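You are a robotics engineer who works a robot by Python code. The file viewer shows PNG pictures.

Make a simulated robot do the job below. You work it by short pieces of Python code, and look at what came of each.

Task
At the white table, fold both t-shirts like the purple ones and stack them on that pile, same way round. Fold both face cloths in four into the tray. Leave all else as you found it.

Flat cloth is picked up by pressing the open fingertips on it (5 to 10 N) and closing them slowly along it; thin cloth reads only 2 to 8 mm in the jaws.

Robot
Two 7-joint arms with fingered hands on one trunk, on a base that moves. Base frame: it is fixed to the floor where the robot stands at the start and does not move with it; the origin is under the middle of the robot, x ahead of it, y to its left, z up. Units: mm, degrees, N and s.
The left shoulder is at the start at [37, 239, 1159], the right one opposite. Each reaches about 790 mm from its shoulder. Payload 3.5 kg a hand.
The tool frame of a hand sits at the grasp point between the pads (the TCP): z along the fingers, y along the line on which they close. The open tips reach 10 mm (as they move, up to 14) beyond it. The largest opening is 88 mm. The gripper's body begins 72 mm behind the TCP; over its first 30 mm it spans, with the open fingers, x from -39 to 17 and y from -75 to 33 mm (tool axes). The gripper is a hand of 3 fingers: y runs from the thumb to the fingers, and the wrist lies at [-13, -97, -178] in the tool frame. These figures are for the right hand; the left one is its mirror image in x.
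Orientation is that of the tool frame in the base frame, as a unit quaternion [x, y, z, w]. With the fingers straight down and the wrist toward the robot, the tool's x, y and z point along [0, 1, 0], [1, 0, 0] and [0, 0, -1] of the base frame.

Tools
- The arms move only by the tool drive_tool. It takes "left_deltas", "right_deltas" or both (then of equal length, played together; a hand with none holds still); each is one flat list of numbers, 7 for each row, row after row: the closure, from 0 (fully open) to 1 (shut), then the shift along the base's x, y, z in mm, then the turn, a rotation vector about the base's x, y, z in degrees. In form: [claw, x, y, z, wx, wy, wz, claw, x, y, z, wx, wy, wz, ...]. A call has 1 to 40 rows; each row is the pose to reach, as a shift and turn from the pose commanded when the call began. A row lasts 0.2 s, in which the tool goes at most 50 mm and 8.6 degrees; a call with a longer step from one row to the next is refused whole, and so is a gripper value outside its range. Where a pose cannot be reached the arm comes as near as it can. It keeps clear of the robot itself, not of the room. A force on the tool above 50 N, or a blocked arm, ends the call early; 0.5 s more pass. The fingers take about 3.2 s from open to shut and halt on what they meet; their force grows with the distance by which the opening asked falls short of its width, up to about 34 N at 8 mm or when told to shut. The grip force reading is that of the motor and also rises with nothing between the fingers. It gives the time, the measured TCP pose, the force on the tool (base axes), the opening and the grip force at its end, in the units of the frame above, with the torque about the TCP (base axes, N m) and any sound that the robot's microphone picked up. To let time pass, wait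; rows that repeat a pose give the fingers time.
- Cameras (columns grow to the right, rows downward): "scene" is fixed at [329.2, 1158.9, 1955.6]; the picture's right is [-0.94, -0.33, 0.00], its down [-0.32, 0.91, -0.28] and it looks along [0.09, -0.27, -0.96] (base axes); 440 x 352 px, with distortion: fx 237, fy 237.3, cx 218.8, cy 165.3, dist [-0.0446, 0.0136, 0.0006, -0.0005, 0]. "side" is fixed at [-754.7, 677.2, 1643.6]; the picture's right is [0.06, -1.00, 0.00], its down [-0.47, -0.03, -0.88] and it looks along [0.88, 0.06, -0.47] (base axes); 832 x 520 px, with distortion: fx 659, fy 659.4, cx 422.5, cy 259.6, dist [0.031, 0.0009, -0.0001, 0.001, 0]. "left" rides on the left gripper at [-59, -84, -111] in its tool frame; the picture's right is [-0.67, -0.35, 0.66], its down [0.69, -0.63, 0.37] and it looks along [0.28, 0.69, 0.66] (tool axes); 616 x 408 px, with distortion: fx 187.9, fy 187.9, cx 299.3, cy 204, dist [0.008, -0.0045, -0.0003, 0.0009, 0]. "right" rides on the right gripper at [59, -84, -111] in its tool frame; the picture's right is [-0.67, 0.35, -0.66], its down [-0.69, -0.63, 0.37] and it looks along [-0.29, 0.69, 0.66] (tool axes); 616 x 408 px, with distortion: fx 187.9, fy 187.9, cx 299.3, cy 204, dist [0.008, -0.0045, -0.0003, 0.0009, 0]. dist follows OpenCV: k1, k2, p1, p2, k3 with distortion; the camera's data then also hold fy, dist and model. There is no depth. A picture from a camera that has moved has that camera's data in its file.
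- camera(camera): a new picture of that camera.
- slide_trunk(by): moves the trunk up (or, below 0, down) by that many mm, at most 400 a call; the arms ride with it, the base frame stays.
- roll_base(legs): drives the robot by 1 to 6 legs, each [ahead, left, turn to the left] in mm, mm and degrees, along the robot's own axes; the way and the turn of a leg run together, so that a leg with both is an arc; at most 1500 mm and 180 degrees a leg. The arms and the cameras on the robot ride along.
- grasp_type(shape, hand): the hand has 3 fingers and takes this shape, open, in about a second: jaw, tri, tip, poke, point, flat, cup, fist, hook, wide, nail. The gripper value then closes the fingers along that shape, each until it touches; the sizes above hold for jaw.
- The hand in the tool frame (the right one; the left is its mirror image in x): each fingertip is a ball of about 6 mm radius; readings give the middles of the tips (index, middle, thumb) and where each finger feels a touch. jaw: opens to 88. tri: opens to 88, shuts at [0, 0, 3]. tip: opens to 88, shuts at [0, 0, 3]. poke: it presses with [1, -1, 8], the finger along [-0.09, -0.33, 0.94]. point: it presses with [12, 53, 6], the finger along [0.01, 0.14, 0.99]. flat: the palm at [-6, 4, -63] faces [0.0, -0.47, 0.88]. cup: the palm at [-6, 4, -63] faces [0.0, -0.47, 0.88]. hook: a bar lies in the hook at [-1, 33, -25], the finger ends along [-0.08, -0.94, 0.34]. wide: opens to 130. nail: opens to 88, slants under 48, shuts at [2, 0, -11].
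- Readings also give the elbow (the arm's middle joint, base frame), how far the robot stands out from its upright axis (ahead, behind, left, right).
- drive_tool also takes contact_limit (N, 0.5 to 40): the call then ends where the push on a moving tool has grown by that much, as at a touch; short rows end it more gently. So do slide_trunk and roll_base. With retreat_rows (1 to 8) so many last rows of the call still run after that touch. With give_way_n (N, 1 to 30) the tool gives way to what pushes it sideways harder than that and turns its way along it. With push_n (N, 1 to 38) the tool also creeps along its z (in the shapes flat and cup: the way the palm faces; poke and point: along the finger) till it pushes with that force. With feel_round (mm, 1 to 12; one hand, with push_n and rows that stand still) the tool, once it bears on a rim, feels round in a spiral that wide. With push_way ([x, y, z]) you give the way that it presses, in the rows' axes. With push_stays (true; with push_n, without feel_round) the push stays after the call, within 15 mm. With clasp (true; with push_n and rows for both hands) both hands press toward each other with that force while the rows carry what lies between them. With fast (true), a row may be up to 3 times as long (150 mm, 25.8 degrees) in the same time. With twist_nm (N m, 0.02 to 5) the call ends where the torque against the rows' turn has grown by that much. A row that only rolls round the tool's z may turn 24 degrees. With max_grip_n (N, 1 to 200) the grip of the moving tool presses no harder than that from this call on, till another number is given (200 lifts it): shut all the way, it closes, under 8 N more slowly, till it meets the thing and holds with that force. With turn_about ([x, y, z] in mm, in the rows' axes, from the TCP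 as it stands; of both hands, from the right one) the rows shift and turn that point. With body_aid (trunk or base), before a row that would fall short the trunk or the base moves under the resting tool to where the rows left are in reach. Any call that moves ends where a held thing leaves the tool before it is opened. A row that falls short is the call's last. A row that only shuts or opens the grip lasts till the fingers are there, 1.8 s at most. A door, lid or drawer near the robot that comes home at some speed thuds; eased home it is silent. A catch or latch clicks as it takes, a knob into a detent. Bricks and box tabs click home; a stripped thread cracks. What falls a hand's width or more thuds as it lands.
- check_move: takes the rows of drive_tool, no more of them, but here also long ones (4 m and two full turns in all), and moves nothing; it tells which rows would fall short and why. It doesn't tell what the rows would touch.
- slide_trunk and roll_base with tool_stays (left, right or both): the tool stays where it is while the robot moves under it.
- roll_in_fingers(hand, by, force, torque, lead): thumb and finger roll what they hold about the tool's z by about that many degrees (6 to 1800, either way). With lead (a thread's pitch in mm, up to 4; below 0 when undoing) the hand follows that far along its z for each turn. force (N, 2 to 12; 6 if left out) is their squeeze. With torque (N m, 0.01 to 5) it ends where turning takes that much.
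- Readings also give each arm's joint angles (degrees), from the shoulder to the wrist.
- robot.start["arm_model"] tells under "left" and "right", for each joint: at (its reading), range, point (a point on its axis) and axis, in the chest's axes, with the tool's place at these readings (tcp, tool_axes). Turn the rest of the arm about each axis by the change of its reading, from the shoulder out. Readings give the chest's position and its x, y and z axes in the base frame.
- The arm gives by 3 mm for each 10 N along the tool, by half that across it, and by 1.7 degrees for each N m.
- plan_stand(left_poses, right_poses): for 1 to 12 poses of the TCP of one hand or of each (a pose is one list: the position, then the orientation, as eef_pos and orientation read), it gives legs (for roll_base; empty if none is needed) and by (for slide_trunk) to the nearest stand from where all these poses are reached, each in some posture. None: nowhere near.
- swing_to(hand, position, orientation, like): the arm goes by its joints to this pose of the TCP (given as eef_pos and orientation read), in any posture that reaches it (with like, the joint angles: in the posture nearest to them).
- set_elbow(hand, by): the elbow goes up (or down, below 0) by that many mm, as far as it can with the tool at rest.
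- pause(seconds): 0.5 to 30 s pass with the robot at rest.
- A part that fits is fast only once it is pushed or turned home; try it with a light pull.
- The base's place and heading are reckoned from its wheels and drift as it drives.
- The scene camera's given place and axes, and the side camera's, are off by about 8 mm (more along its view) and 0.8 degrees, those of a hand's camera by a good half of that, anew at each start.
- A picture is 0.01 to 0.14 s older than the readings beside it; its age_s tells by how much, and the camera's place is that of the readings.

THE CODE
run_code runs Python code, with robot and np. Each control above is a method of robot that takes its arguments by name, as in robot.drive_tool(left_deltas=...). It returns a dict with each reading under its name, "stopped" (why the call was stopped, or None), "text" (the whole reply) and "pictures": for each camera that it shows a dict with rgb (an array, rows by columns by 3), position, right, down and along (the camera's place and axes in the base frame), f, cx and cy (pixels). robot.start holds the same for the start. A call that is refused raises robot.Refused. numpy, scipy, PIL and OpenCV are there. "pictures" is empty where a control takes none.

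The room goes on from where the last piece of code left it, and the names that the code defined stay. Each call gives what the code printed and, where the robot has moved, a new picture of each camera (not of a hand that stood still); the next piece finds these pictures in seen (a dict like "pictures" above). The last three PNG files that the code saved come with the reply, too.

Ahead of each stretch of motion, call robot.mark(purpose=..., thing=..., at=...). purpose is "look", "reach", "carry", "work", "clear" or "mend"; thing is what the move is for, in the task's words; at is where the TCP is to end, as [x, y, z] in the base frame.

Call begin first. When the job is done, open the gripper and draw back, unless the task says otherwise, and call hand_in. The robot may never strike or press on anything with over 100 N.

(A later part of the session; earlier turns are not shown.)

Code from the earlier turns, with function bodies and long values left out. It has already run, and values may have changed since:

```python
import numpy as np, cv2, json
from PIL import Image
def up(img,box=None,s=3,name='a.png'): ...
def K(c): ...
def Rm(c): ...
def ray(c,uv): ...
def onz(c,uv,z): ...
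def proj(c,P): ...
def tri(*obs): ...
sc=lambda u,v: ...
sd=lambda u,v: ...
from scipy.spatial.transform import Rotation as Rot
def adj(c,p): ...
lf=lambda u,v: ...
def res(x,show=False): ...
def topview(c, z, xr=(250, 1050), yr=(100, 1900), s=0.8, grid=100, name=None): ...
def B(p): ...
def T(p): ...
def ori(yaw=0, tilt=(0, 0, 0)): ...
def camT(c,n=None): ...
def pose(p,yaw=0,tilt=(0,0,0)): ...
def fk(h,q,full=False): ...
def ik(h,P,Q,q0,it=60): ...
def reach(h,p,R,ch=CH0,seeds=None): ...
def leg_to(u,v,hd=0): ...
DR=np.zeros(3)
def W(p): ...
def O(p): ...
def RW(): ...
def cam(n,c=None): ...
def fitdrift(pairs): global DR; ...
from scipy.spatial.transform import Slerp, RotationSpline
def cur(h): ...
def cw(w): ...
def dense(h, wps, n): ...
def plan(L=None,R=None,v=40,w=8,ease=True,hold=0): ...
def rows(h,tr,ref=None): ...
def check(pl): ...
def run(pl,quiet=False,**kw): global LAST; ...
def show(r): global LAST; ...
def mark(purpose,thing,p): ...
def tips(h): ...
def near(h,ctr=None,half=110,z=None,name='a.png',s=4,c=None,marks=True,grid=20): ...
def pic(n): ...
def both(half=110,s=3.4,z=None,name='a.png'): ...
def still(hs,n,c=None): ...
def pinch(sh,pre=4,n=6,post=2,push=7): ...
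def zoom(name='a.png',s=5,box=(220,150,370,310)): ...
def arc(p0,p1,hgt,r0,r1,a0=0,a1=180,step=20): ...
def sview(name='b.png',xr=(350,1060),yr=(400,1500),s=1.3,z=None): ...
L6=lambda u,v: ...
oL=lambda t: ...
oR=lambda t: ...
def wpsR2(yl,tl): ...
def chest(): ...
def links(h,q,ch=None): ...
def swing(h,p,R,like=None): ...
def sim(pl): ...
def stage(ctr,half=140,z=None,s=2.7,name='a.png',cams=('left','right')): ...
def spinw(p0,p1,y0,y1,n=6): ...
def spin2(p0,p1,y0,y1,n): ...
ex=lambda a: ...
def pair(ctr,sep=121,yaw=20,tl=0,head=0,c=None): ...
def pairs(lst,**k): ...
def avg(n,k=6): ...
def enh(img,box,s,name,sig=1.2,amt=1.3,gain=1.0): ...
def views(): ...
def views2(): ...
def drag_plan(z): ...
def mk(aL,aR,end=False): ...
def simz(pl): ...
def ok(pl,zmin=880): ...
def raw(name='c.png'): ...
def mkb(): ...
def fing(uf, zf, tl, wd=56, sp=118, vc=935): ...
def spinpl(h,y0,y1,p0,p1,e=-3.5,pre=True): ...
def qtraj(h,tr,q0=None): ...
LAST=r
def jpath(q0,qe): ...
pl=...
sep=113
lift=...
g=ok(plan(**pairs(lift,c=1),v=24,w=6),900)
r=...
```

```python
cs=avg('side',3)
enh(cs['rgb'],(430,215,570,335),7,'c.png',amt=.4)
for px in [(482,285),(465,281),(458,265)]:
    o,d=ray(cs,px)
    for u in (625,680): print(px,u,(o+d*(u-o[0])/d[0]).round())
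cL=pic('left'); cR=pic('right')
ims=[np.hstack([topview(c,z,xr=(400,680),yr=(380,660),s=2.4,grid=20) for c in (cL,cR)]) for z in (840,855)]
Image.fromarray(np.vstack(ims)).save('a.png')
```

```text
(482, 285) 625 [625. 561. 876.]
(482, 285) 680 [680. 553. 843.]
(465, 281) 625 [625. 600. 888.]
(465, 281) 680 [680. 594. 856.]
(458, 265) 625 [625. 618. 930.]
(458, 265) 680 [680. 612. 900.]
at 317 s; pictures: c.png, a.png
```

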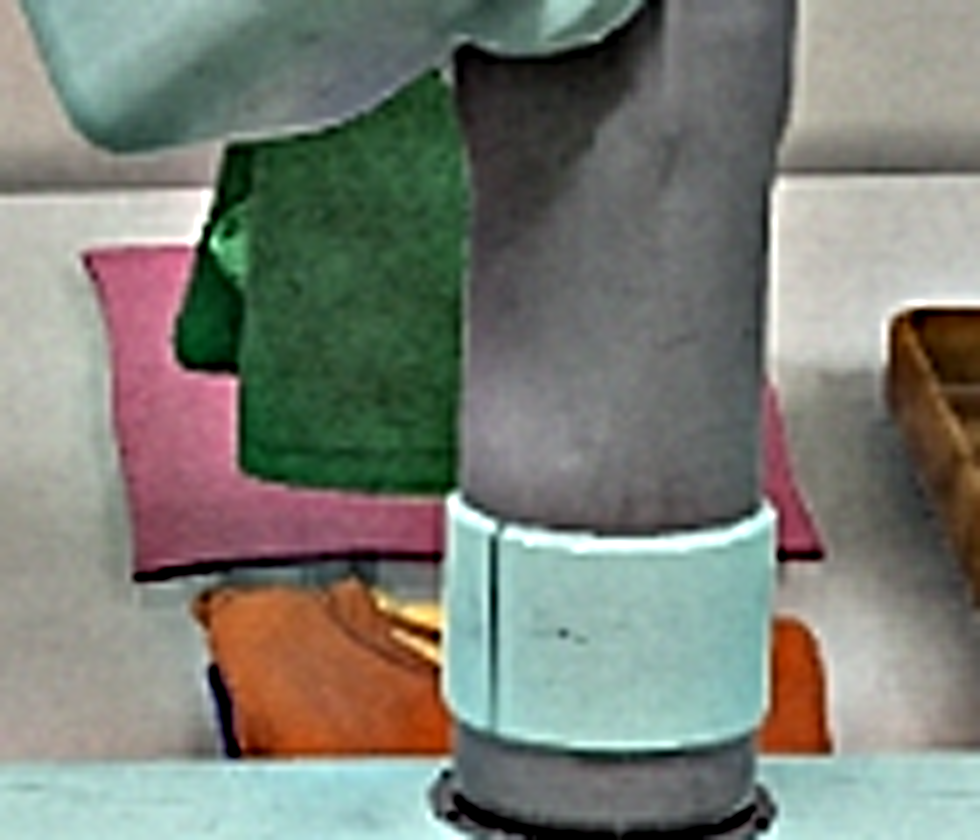

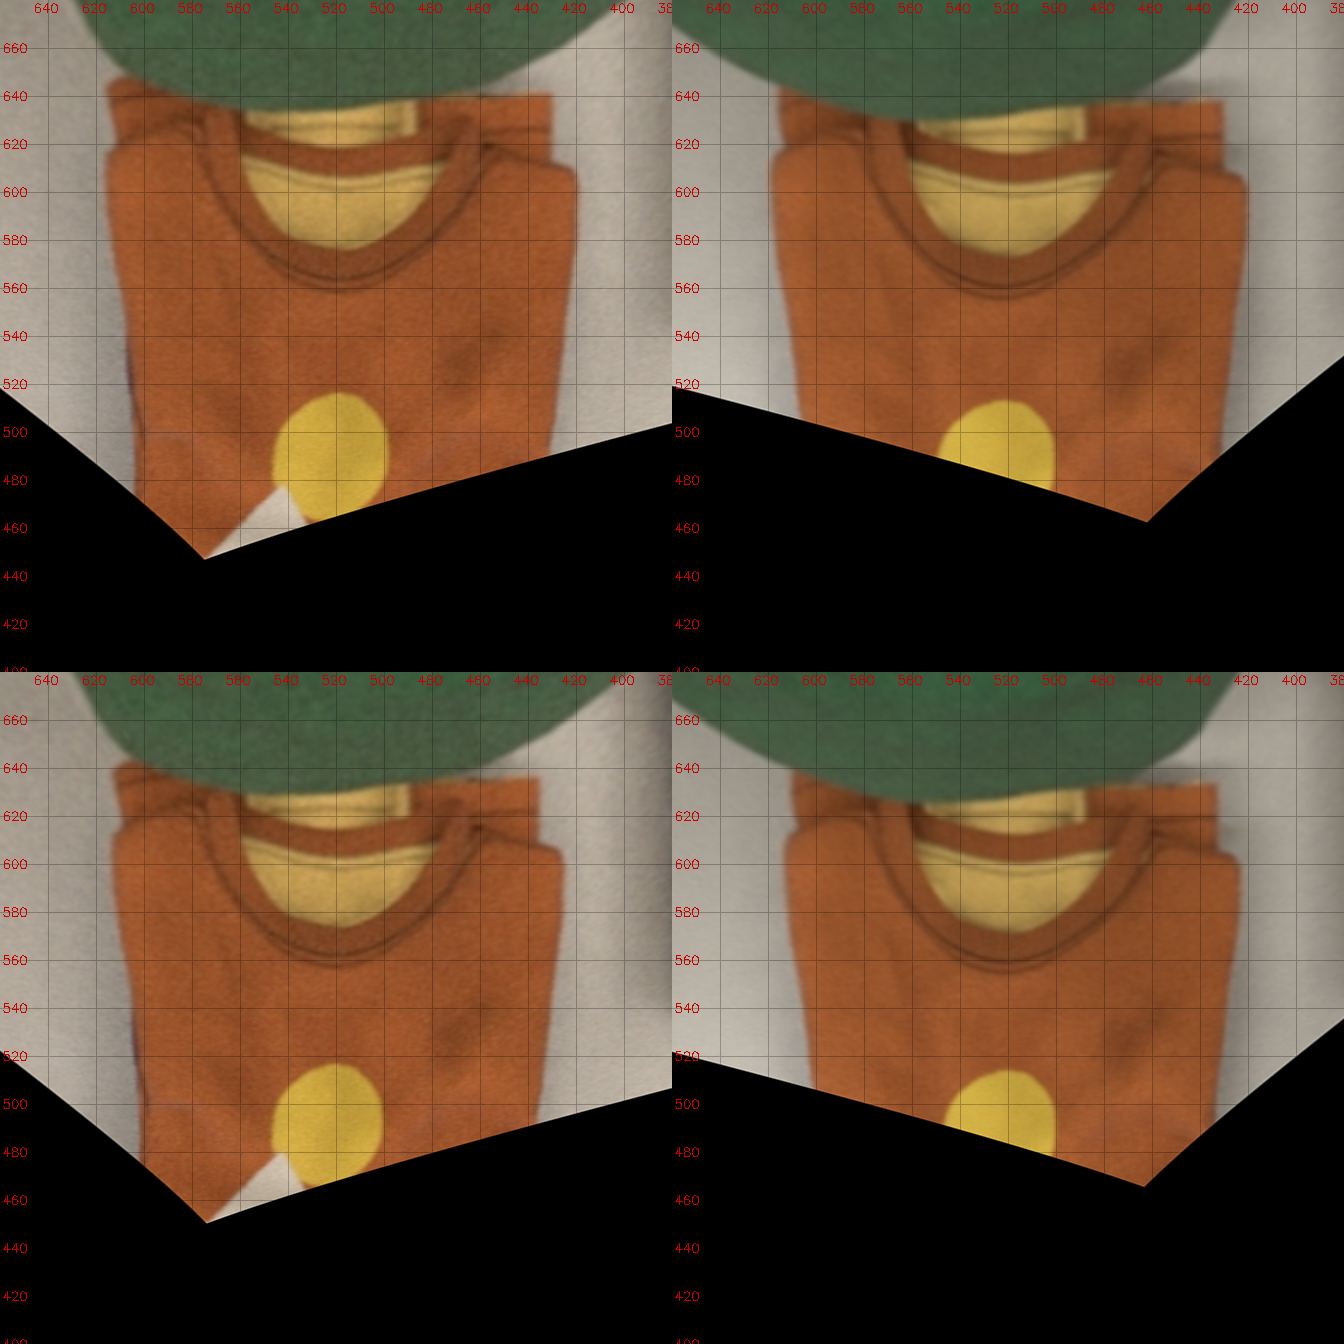

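```python
dn=[((642,520,1056),sep,22,-3,0),((600,520,1036),sep,21,-4,0),((552,520,1002),sep,20,-4,0),((504,520,952),sep,18,-3,0),((472,520,903),sep,17,0,0)]
g=ok(plan(**pairs(dn+[((452,520,868),sep,17,3,0)],c=1),v=20,w=6),930)
if g:
    mark('carry','green t-shirt',(452,576,868)); run(plan(**pairs(dn,c=1),v=18,w=6))
    raw(); sview(xr=(350,750),yr=(300,800),s=2.4,z=865); stage((520,520),half=140,z=850,s=3.1)
```

```text
16 rows in reach
{'left': (1027, 0, 127, [91.0, 42.0, -67.0, 127.0, 88.0, -111.0, 121.0]), 'right': (1036, 0, 138, [81.0, 65.0, -60.0, 138.0, 86.0, -99.0, 105.0])}
t 321.1 stopped None
left uvz [472.2 577.4 903.1] yaw -17 zdir [-0.0, -0.0, -1.0] w 0.0 gf 11.8 F [0.1, 2.3, 3.6] elb [ 407.2  903.3 1053. ] q [95, 43, -64, 124, 91, -111, 118]
right uvz [471.6 464.6 903. ] yaw 17 zdir [0.0, -0.0, -1.0] w 2.9 gf 12.3 F [1.4, 4.1, -1.9] elb [ 342.9  141.7 1062. ] q [86, 66, -58, 136, 90, -99, 103]
base uv [  5.1 574.9] head -0.5 chest [  60.   577.9 1054. ] [-138.0, 316.0]
  | left joints allow a turn about the tool's z of: [140.0, -60.0] | right joints allow a turn about the tool's z of: [50.0, -130.0] | stops so far: 1
at 324 s; pictures: scene, right, left, side, c.png, b.png, a.png
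```

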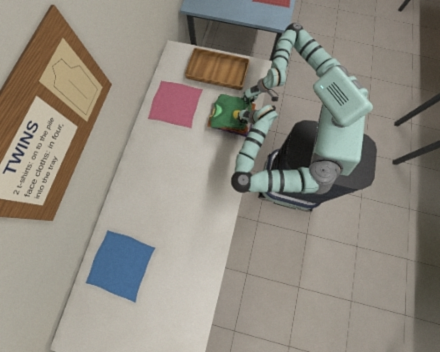

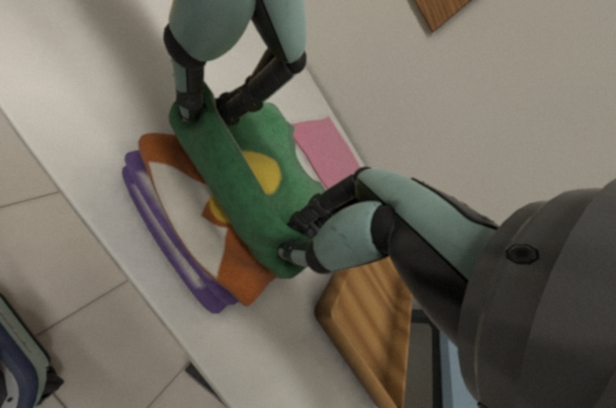

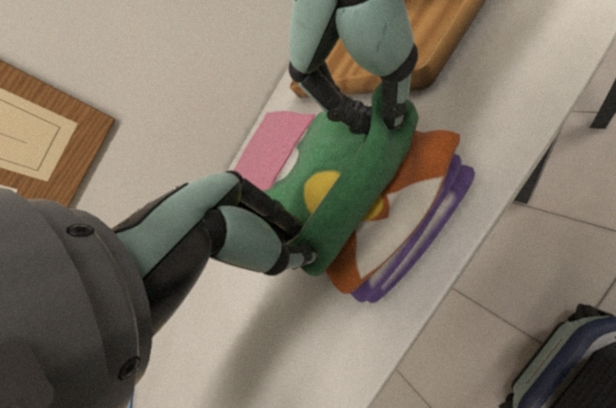

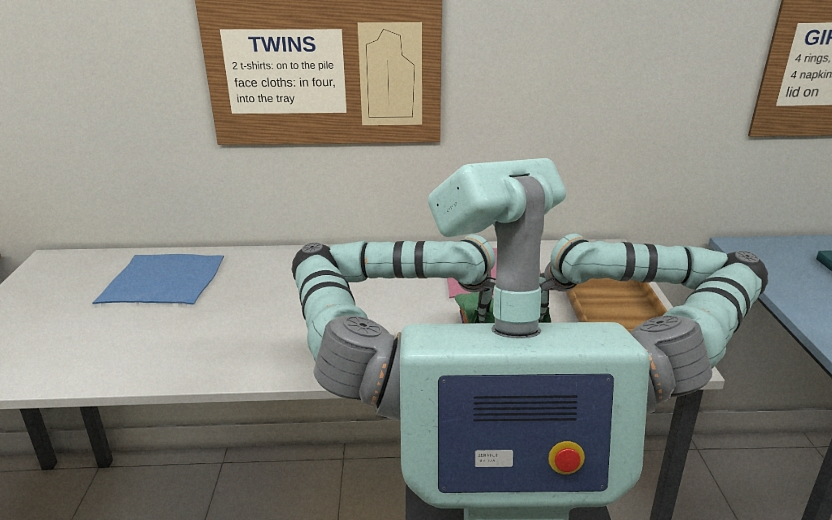

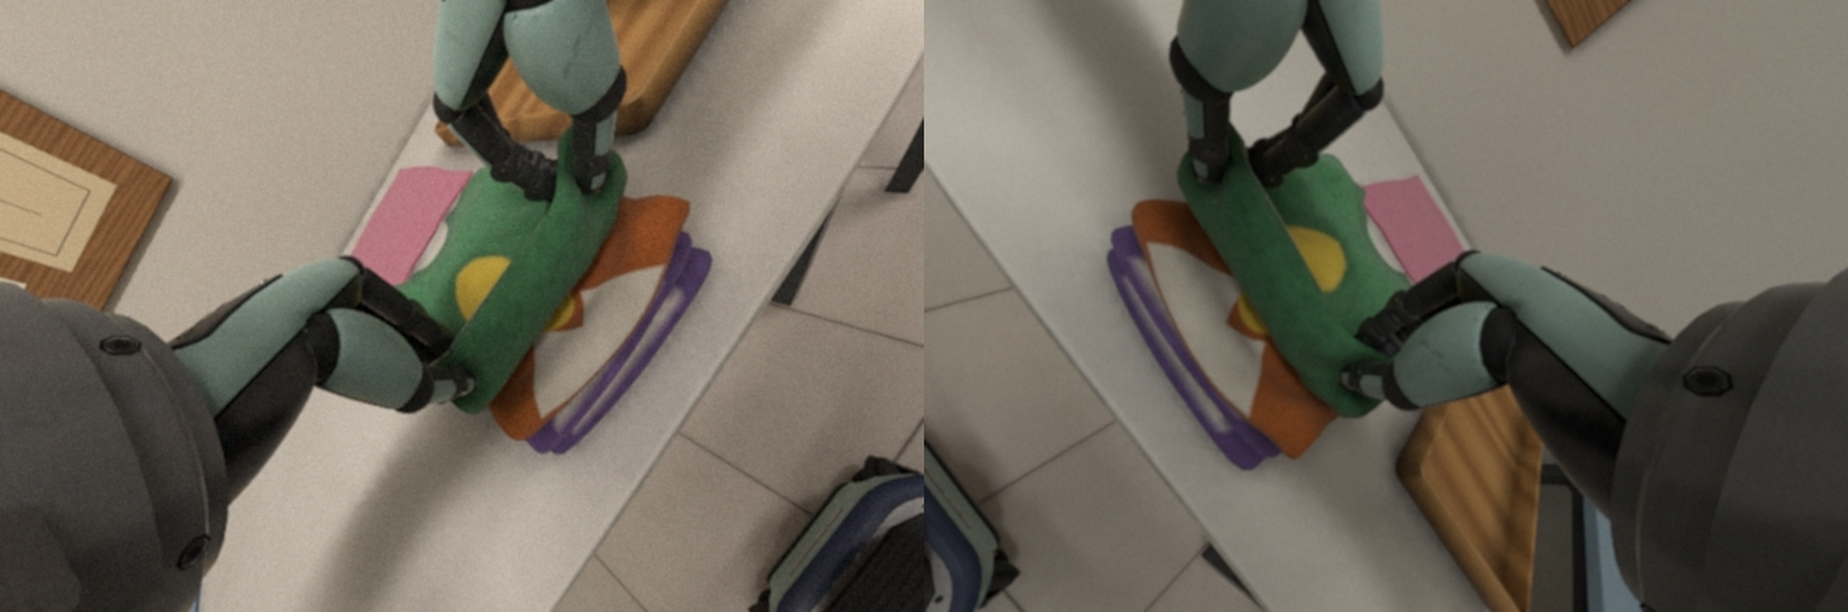

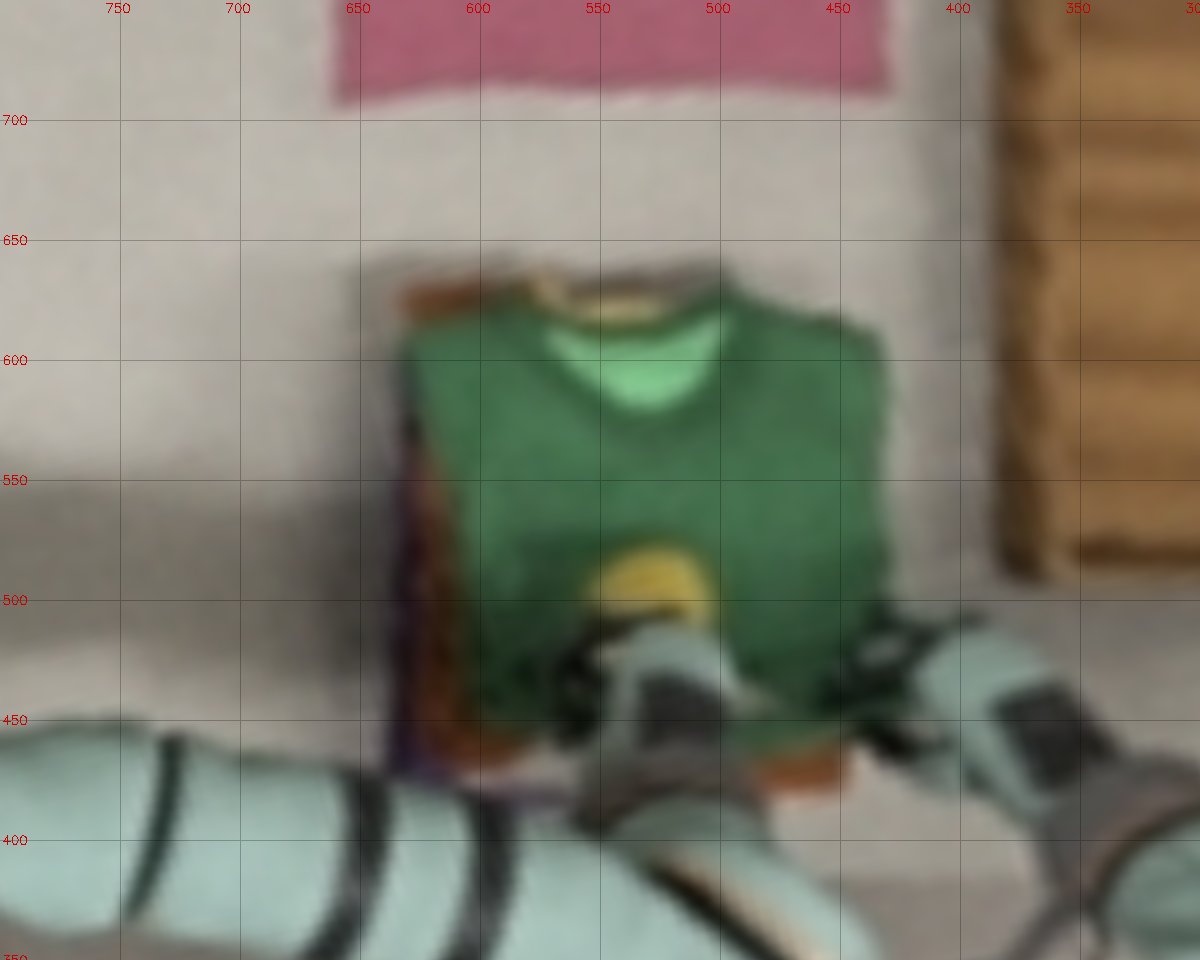

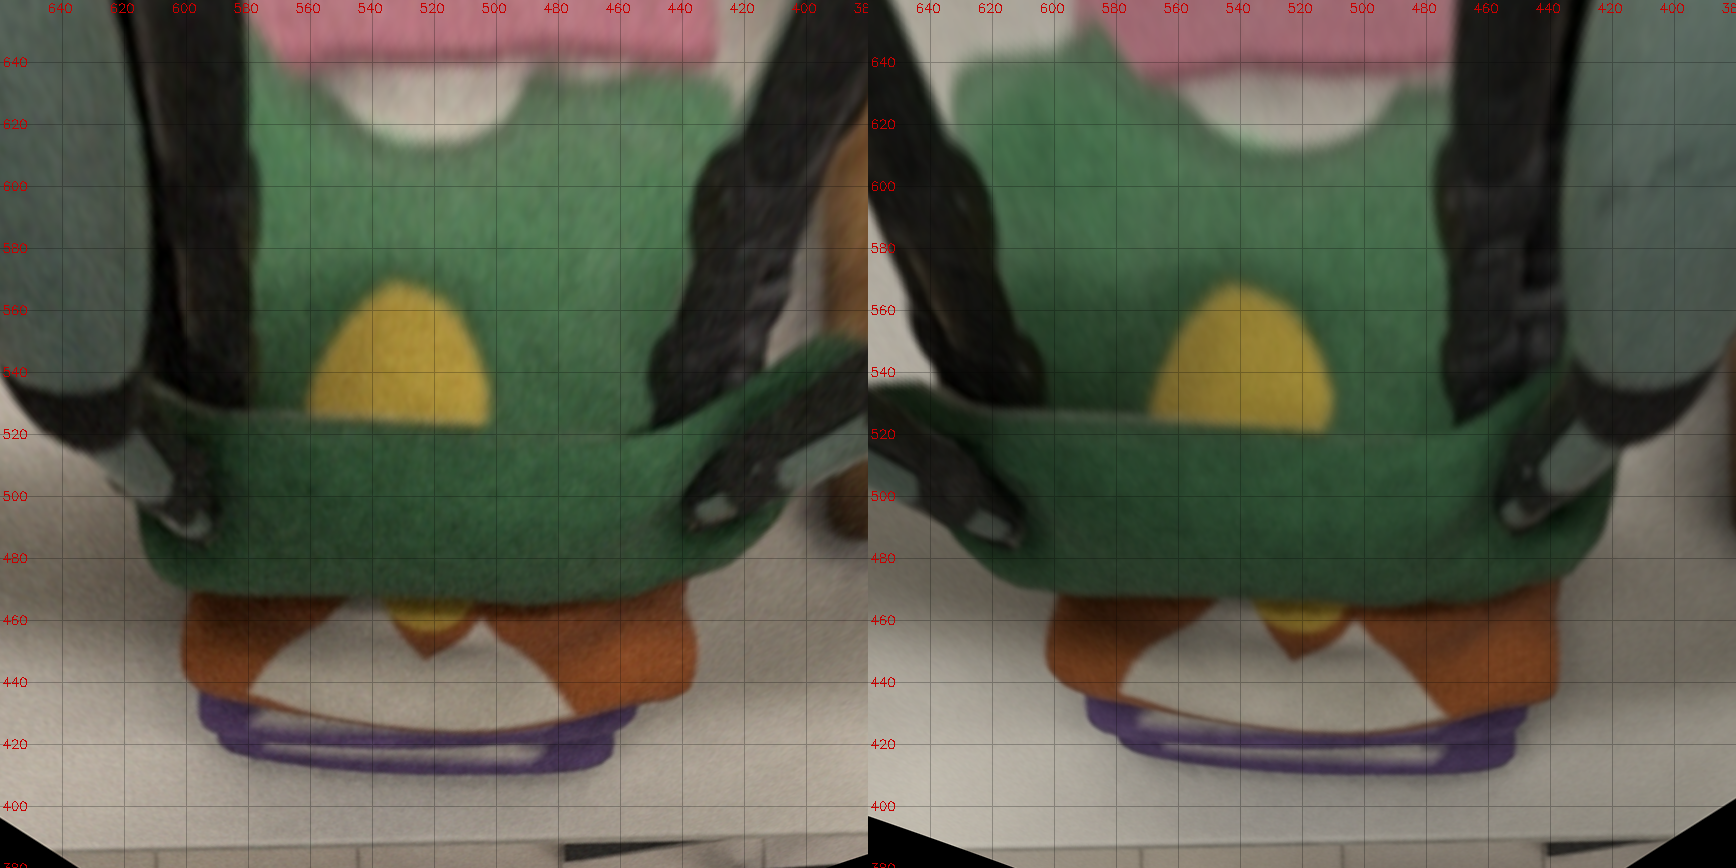

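```python
pl=plan(**pairs([((464,521,885),sep,17,2,0),((459,521,868),sep,17,4,0)],c=1),v=10,w=4)
mark('carry','green t-shirt',(459,577,868)); run(pl,quiet=True)
w=[pair((457,521,868),sep,17,4,0,cw(16)),pair((452,521,870),sep,17,4,0,cw(32)),pair((450,521,885),sep,17,4,0,cw(40)),pair((470,521,935),sep+10,19,2,0,cw(40))]
pl=plan(L=[a for a,b in w[:3]],R=[b for a,b in w[:3]],v=4,w=4,ease=False)
for h,k in (('left',0),('right',1)):
    a=pl[h][-1]; b=w[3][k]
    pl[h]+=[(a[0]+(b[0]-a[0])*t,Slerp([0,1],Rot.concatenate([a[1],b[1]]))(t),b[2]) for t in (.25,.6,.9,1)]
if ok(pl,930):
    mark('clear','green t-shirt',w[3][0][0]); run(pl)
    raw(); sview(xr=(350,750),yr=(300,800),s=2.4,z=870); stage((520,520),half=140,z=868,s=3.1)
```

```text
10 rows in reach
{'left': (1030, 0, 126, [98.0, 46.0, -61.0, 124.0, 98.0, -110.0, 114.0]), 'right': (1040, 0, 137, [90.0, 68.0, -56.0, 134.0, 98.0, -98.0, 98.0])}
t 327.9 stopped None
left uvz [470.7 582.8 935.7] yaw -19 zdir [-0.04, 0.01, -1.0] w 39.8 gf 0.0 F [-0.2, 1.2, 1.3] elb [ 405.8  908.5 1074. ] q [99, 45, -61, 123, 99, -112, 115]
right uvz [469.9 459.4 934.8] yaw 19 zdir [-0.04, -0.0, -1.0] w 38.4 gf 0.1 F [1.6, 3.0, -2.6] elb [ 337.1  135.3 1080. ] q [89, 69, -54, 134, 99, -99, 97]
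base uv [  5.1 574.9] head -0.5 chest [  60.4  578.  1053.1] [-138.0, 316.0]
  | left joints allow a turn about the tool's z of: [130.0, -70.0] | right joints allow a turn about the tool's z of: [90.0, -110.0] | stops so far: 1
at 328 s; pictures: scene, right, left, side, c.png, b.png, a.png
```

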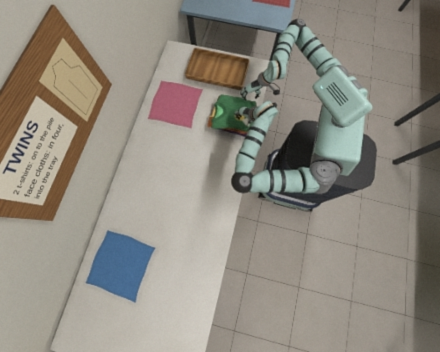

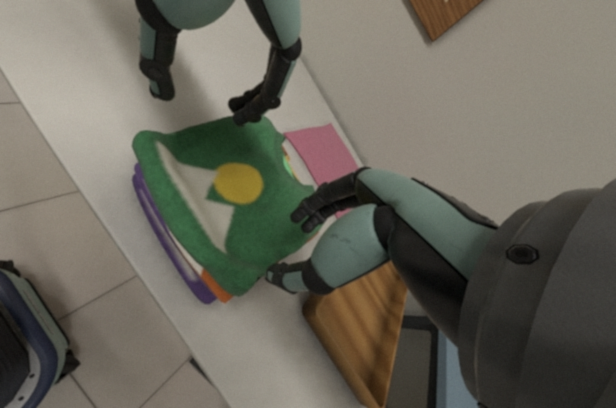

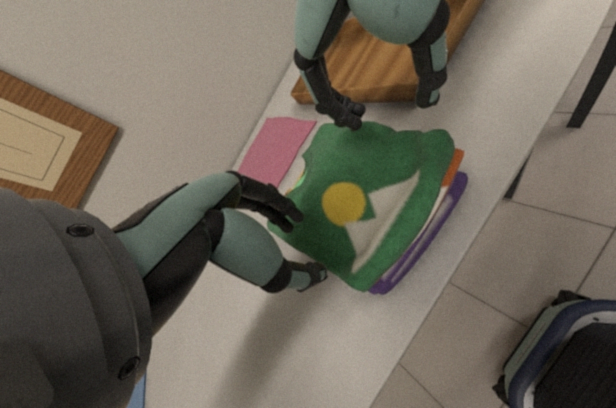

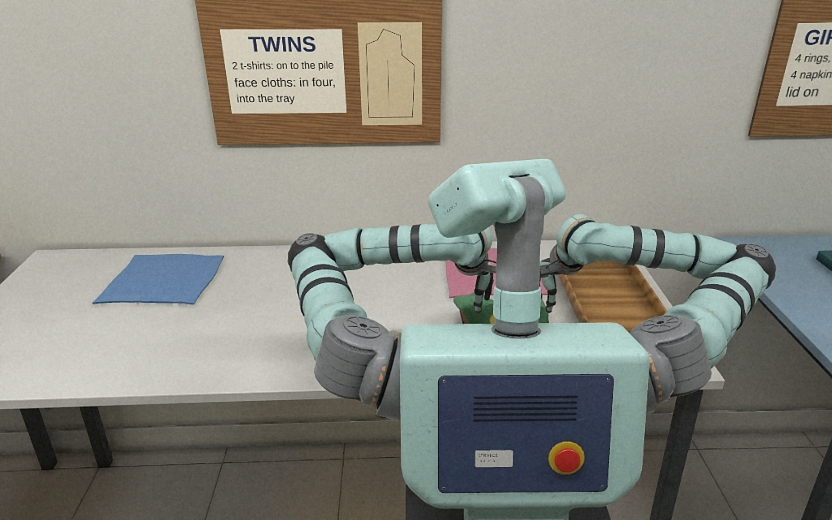

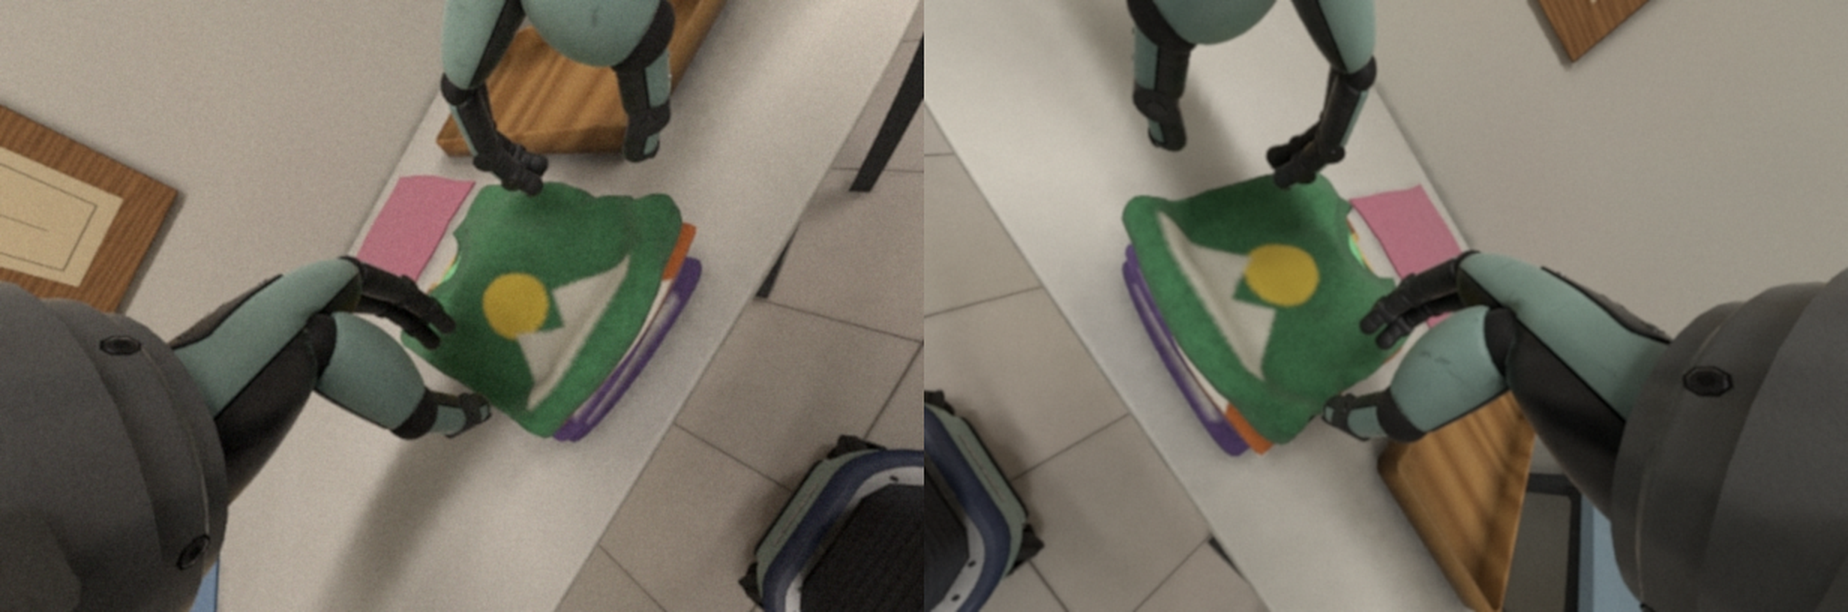

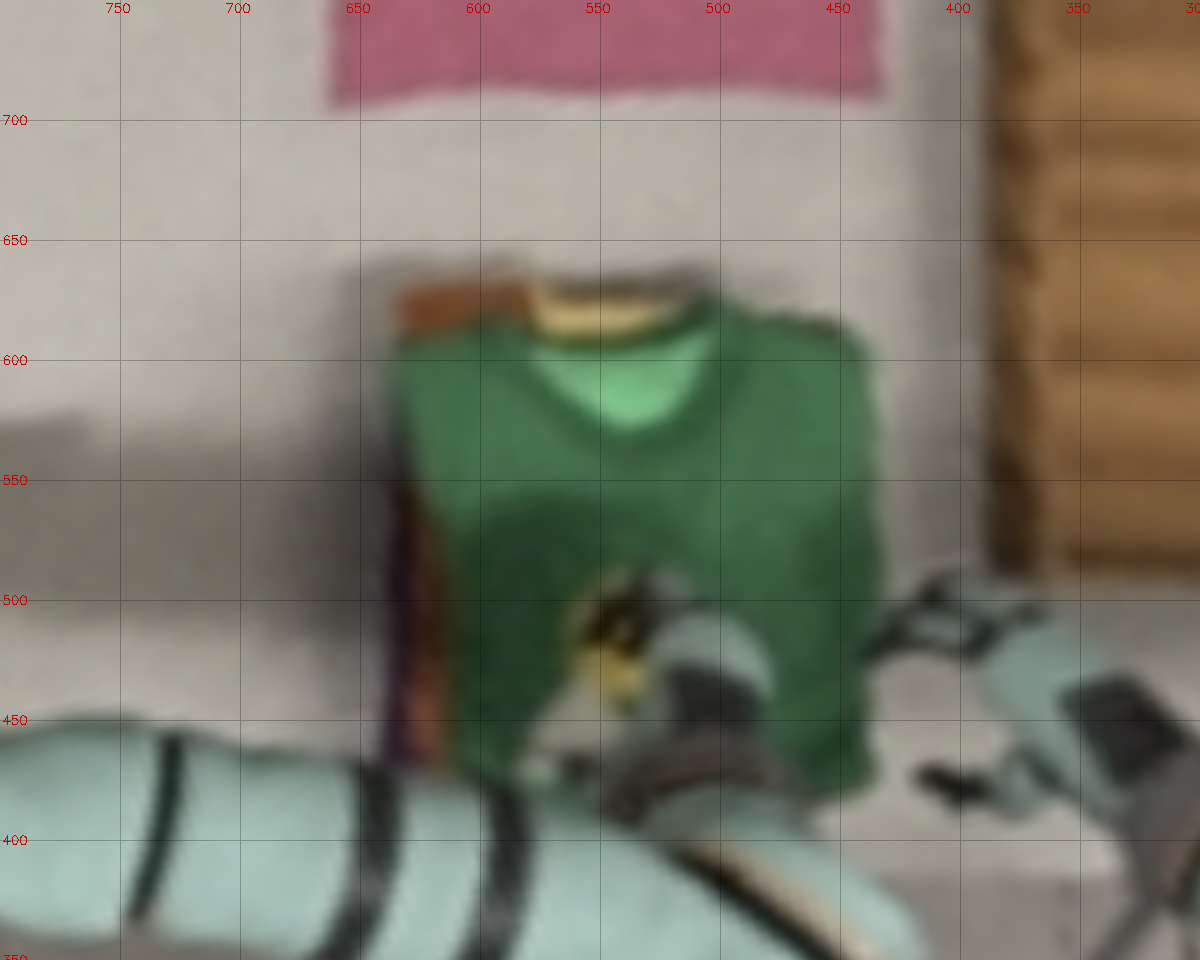

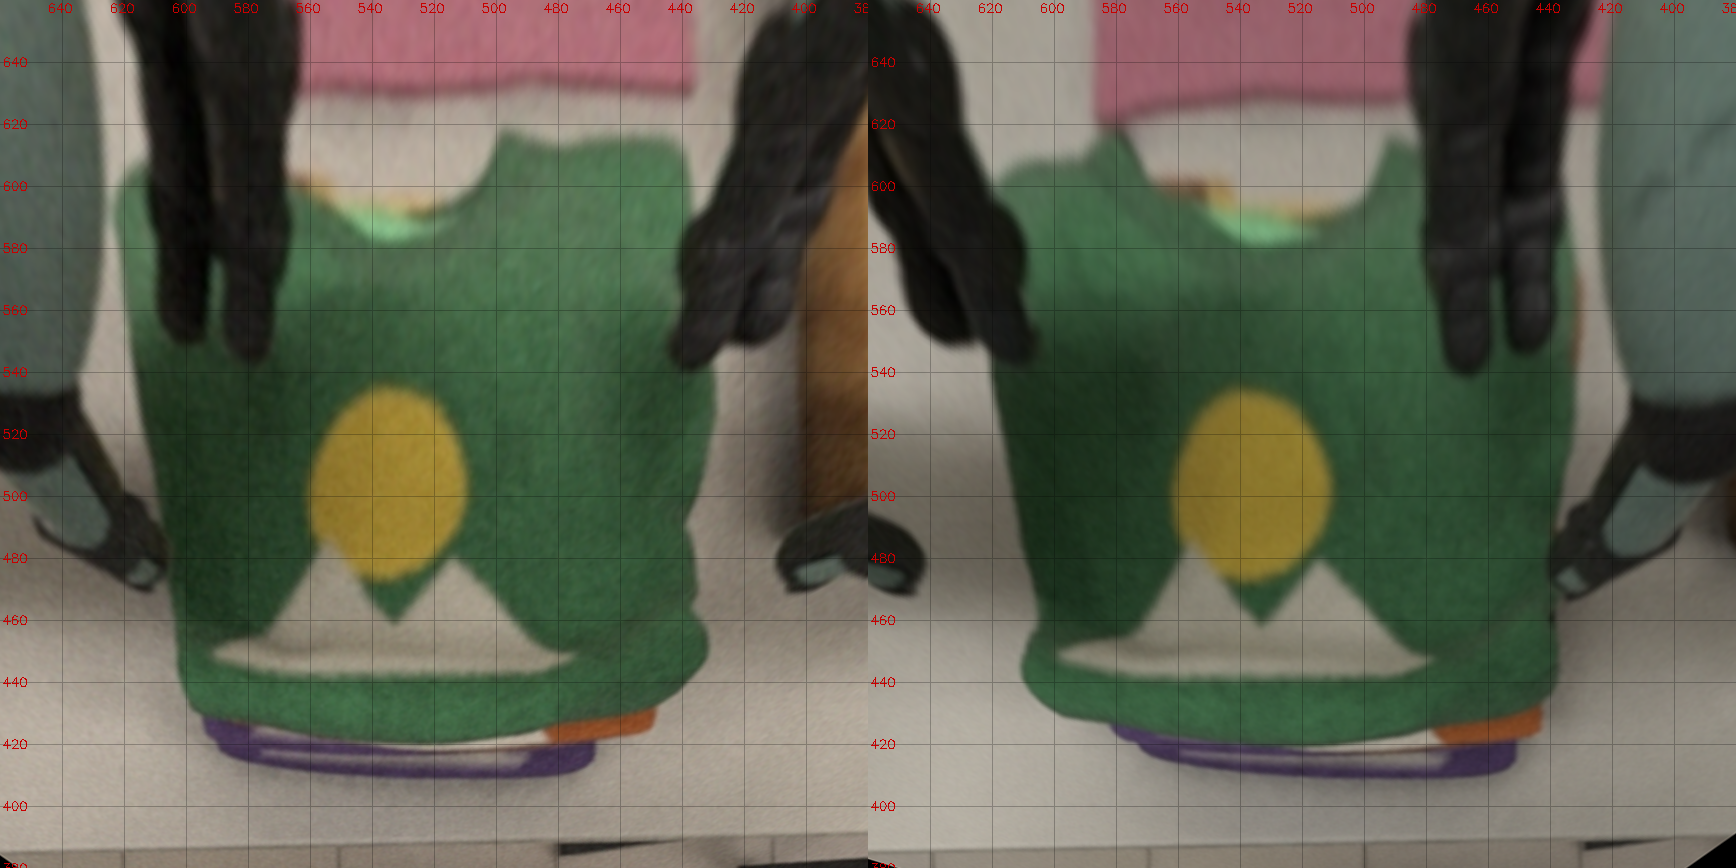

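```python
c=avg('scene',5); c8=dict(c); c8['rgb']=np.clip(c['rgb'],0,255).astype(np.uint8)
topview(c8,782,xr=(100,1060),yr=(-300,800),s=1.3,grid=50,name='b.png')
topview(c8,820,xr=(480,900),yr=(80,420),s=2.6,grid=20,name='a.png')
print(DR)
```

```text
[ 6.1 -7.  -0.8]
at 328 s; pictures: b.png, a.png
```

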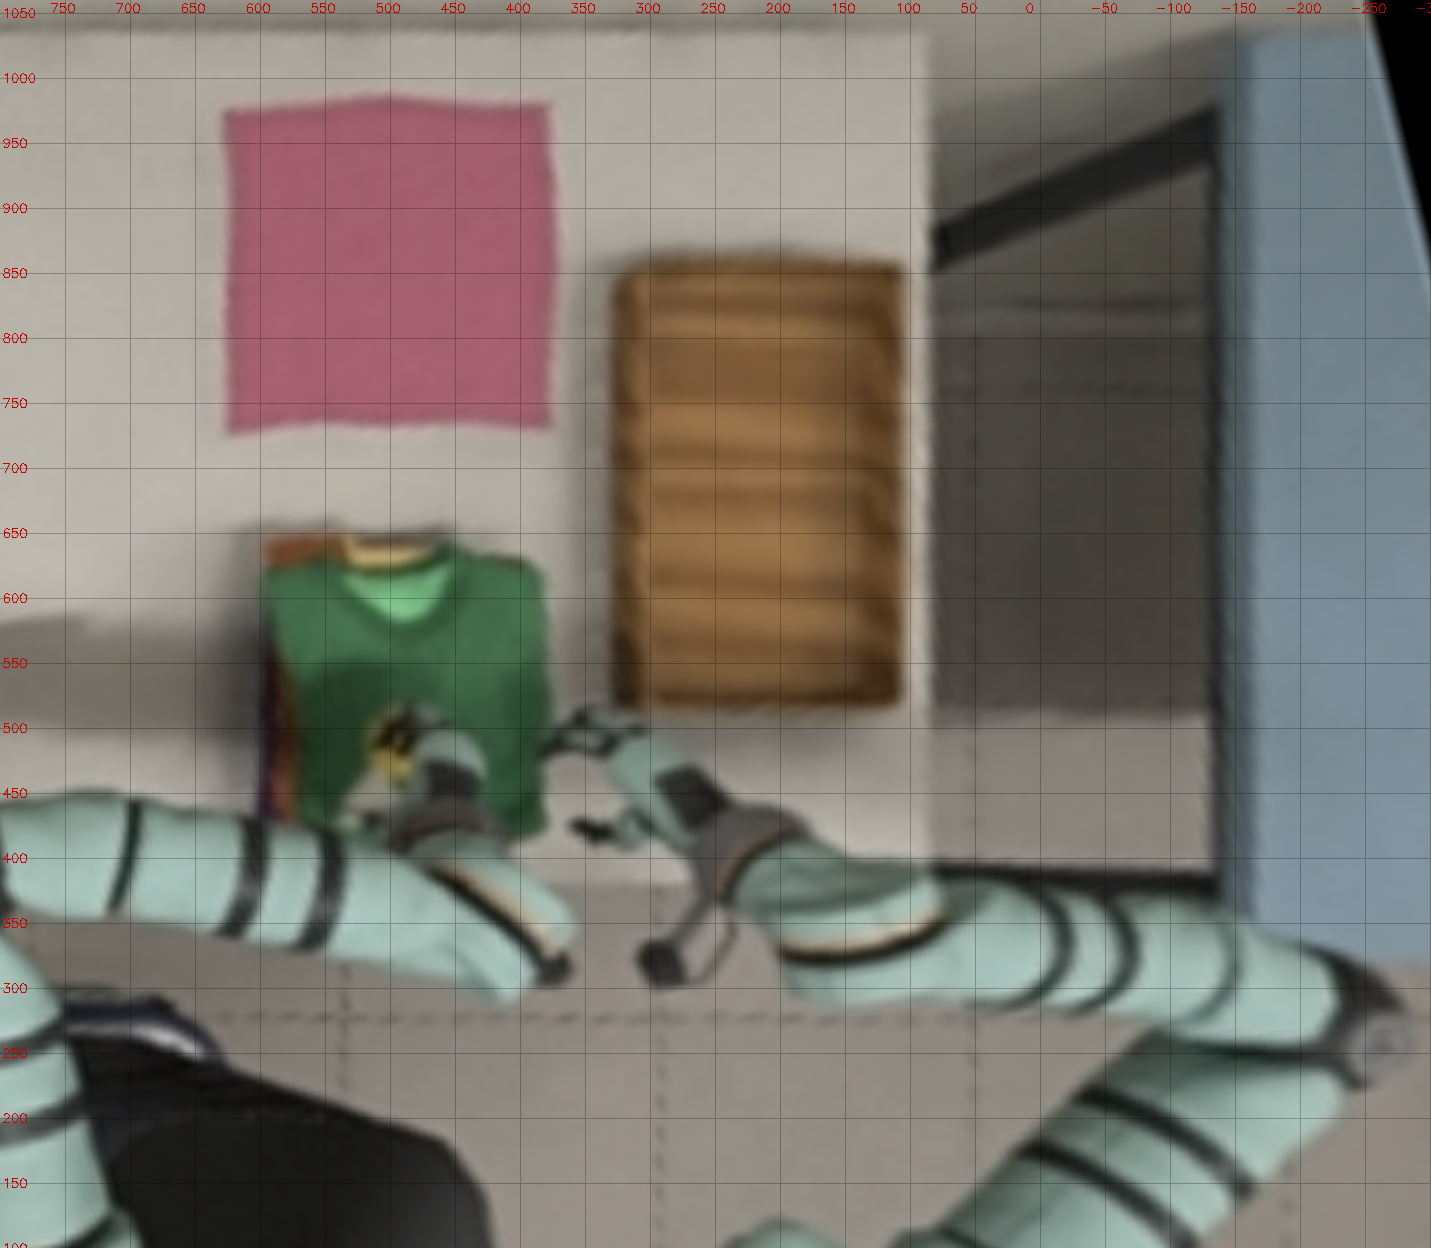

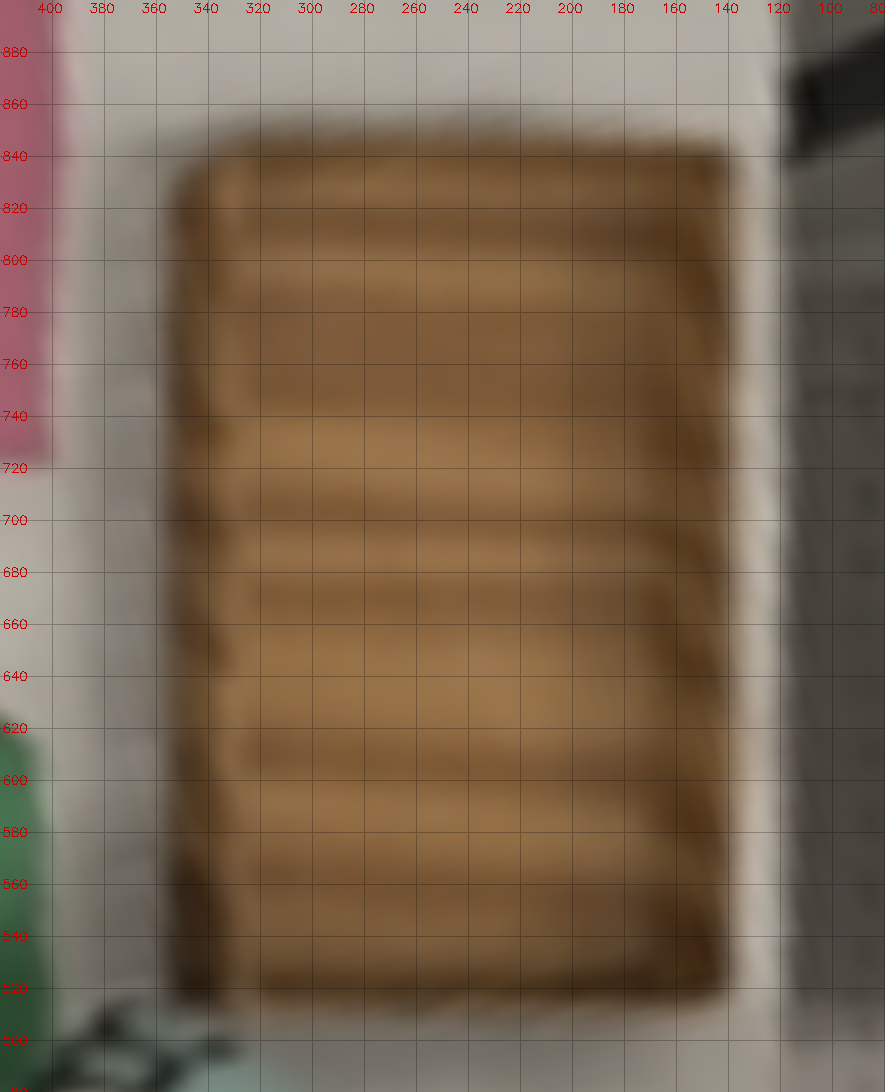

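```python
def shifted(wps,base):
    b=W(list(LAST['robot x, y, heading'][:2])+[0])[:2]; D=np.r_[b-np.array(base),0]
    return [(np.array(w[0],float)+D,)+tuple(w[1:]) for w in wps]
base=(142,500)
for yw in (6,12):
    L=[((700,575,940),ori(-15),cw(36)),((820,605,890),ori(-yw),cw(34)),((856,610,835),ori(-yw),cw(34)),((856,610,790),ori(-yw),cw(34)),((856,610,940),ori(-yw),1),((800,610,880),ori(-yw,(0,-20,0)),1),((740,610,800),ori(-yw,(0,-20,0)),1),((740,610,860),ori(-yw),cw(30)),((735,540,870),ori(-60),cw(34)),((735,500,800),ori(-88),cw(34))]
    R=[((700,400,940),ori(15),cw(36)),((820,390,890),ori(yw),cw(34)),((860,386,835),ori(yw),cw(34)),((860,386,790),ori(yw),cw(34)),((860,386,940),ori(yw),1),((800,386,880),ori(yw,(0,-20,0)),1),((740,386,800),ori(yw,(0,-20,0)),1),((740,386,860),ori(yw),cw(30)),((810,440,870),ori(60),cw(34)),((830,500,800),ori(88),cw(34))]
    ok(plan(L=shifted(L,base),R=shifted(R,base),v=40,w=8))
```

```text
32 rows right hand would fall short: row 32 (row 32: the arm is stretched; short by 16.0 mm and 4.0 degrees; the last pose is in reach with the trunk moved by -100.0 mm; with body_aid the robot looks for a place from which the rows are in reach)
left fingertips at the last pose, as now bent (base frame): [[535.0, 612.0, 796.0], [549.0, 614.0, 796.0], [532.0, 665.0, 797.0]]
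right fingertips at the last pose, as now bent (base frame): [[624.0, 675.0, 796.0], [638.0, 676.0, 796.0], [633.0, 623.0, 797.0]]
32 rows right hand would fall short: row 32 (row 32: the arm is stretched; short by 17.0 mm and 4.0 degrees; the last pose is in reach with the trunk moved by -100.0 mm; with body_aid the robot looks for a place from which the rows are in reach)
left fingertips at the last pose, as now bent (base frame): [[535.0, 612.0, 796.0], [549.0, 614.0, 796.0], [532.0, 665.0, 797.0]]
right fingertips at the last pose, as now bent (base frame): [[624.0, 675.0, 796.0], [638.0, 676.0, 796.0], [633.0, 623.0, 797.0]]
at 328 s; pictures: scene, side
```

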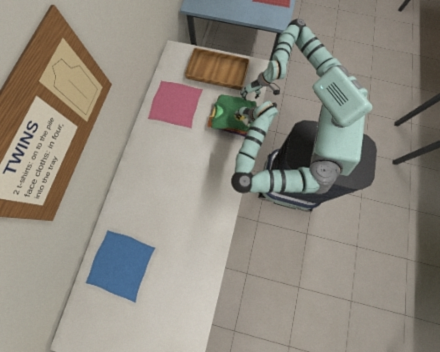

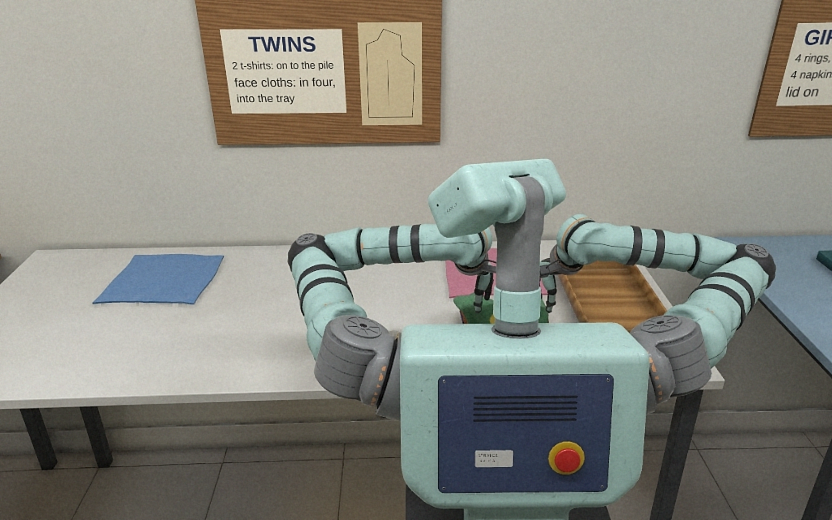

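```python
mark('reach','pink face cloth',(856,610,835))
r=robot.roll_base(legs=[leg_to(144,500,0)]); show(r)
pl=plan(L=[((720,565,935),ori(-14),cw(36)),((825,603,885),ori(-9),cw(34)),((856,610,835),ori(-7),cw(34))],
        R=[((720,384,935),ori(14),cw(36)),((828,386,885),ori(9),cw(34)),((860,386,835),ori(7),cw(34))],v=38,w=8)
if not r['stopped'] and ok(pl,950):
    run(pl)
    stage((860,500),half=160,z=782,s=2.8); both(half=70,s=6,z=782,name='c.png'); sview(xr=(600,1050),yr=(250,750),s=2,z=782)
```

```text
t 329.9 stopped None
left uvz [606.4 507.5 935.6] yaw -19 zdir [-0.03, 0.01, -1.0] w 39.8 gf 0.1 F [0.3, 2.1, 1.6] elb [ 542.1  832.7 1074. ] q [99, 45, -61, 124, 99, -112, 115]
right uvz [606.1 384.4 935.4] yaw 19 zdir [-0.04, -0.0, -1.0] w 38.4 gf 0.1 F [1.0, 1.4, -0.9] elb [ 473.6   60.5 1080. ] q [89, 69, -54, 134, 99, -99, 98]
base uv [142.7 503.4] head -0.2 chest [ 196.8  503.  1053.2] [-138.0, 317.0]
  | stops so far: 1
10 rows in reach
{'left': (988, 0, 122, [84.0, 37.0, -53.0, 69.0, 71.0, -80.0, 64.0]), 'right': (999, 0, 131, [86.0, 38.0, -57.0, 68.0, 73.0, -77.0, 64.0])}
t 332.3 stopped None
left uvz [856.3 610.3 834.8] yaw -7 zdir [-0.0, -0.0, -1.0] w 35.0 gf 0.1 F [0.9, -0.1, 1.6] elb [539.8 820.8 993. ] q [84, 38, -54, 70, 72, -80, 65]
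right uvz [860.3 386.1 834.3] yaw 7 zdir [-0.01, -0.01, -1.0] w 33.3 gf 0.2 F [0.6, 1.4, 0.2] elb [ 538.6  180.9 1003. ] q [86, 39, -58, 69, 74, -78, 64]
base uv [142.5 503.5] head -0.2 chest [ 198.   503.5 1053.1] [-138.0, 317.0]
  | left joints allow a turn about the tool's z of: [60.0, -70.0] | right joints allow a turn about the tool's z of: [70.0, -60.0] | stops so far: 1
at 332 s; pictures: scene, right, left, side, a.png, c.png, b.png
```

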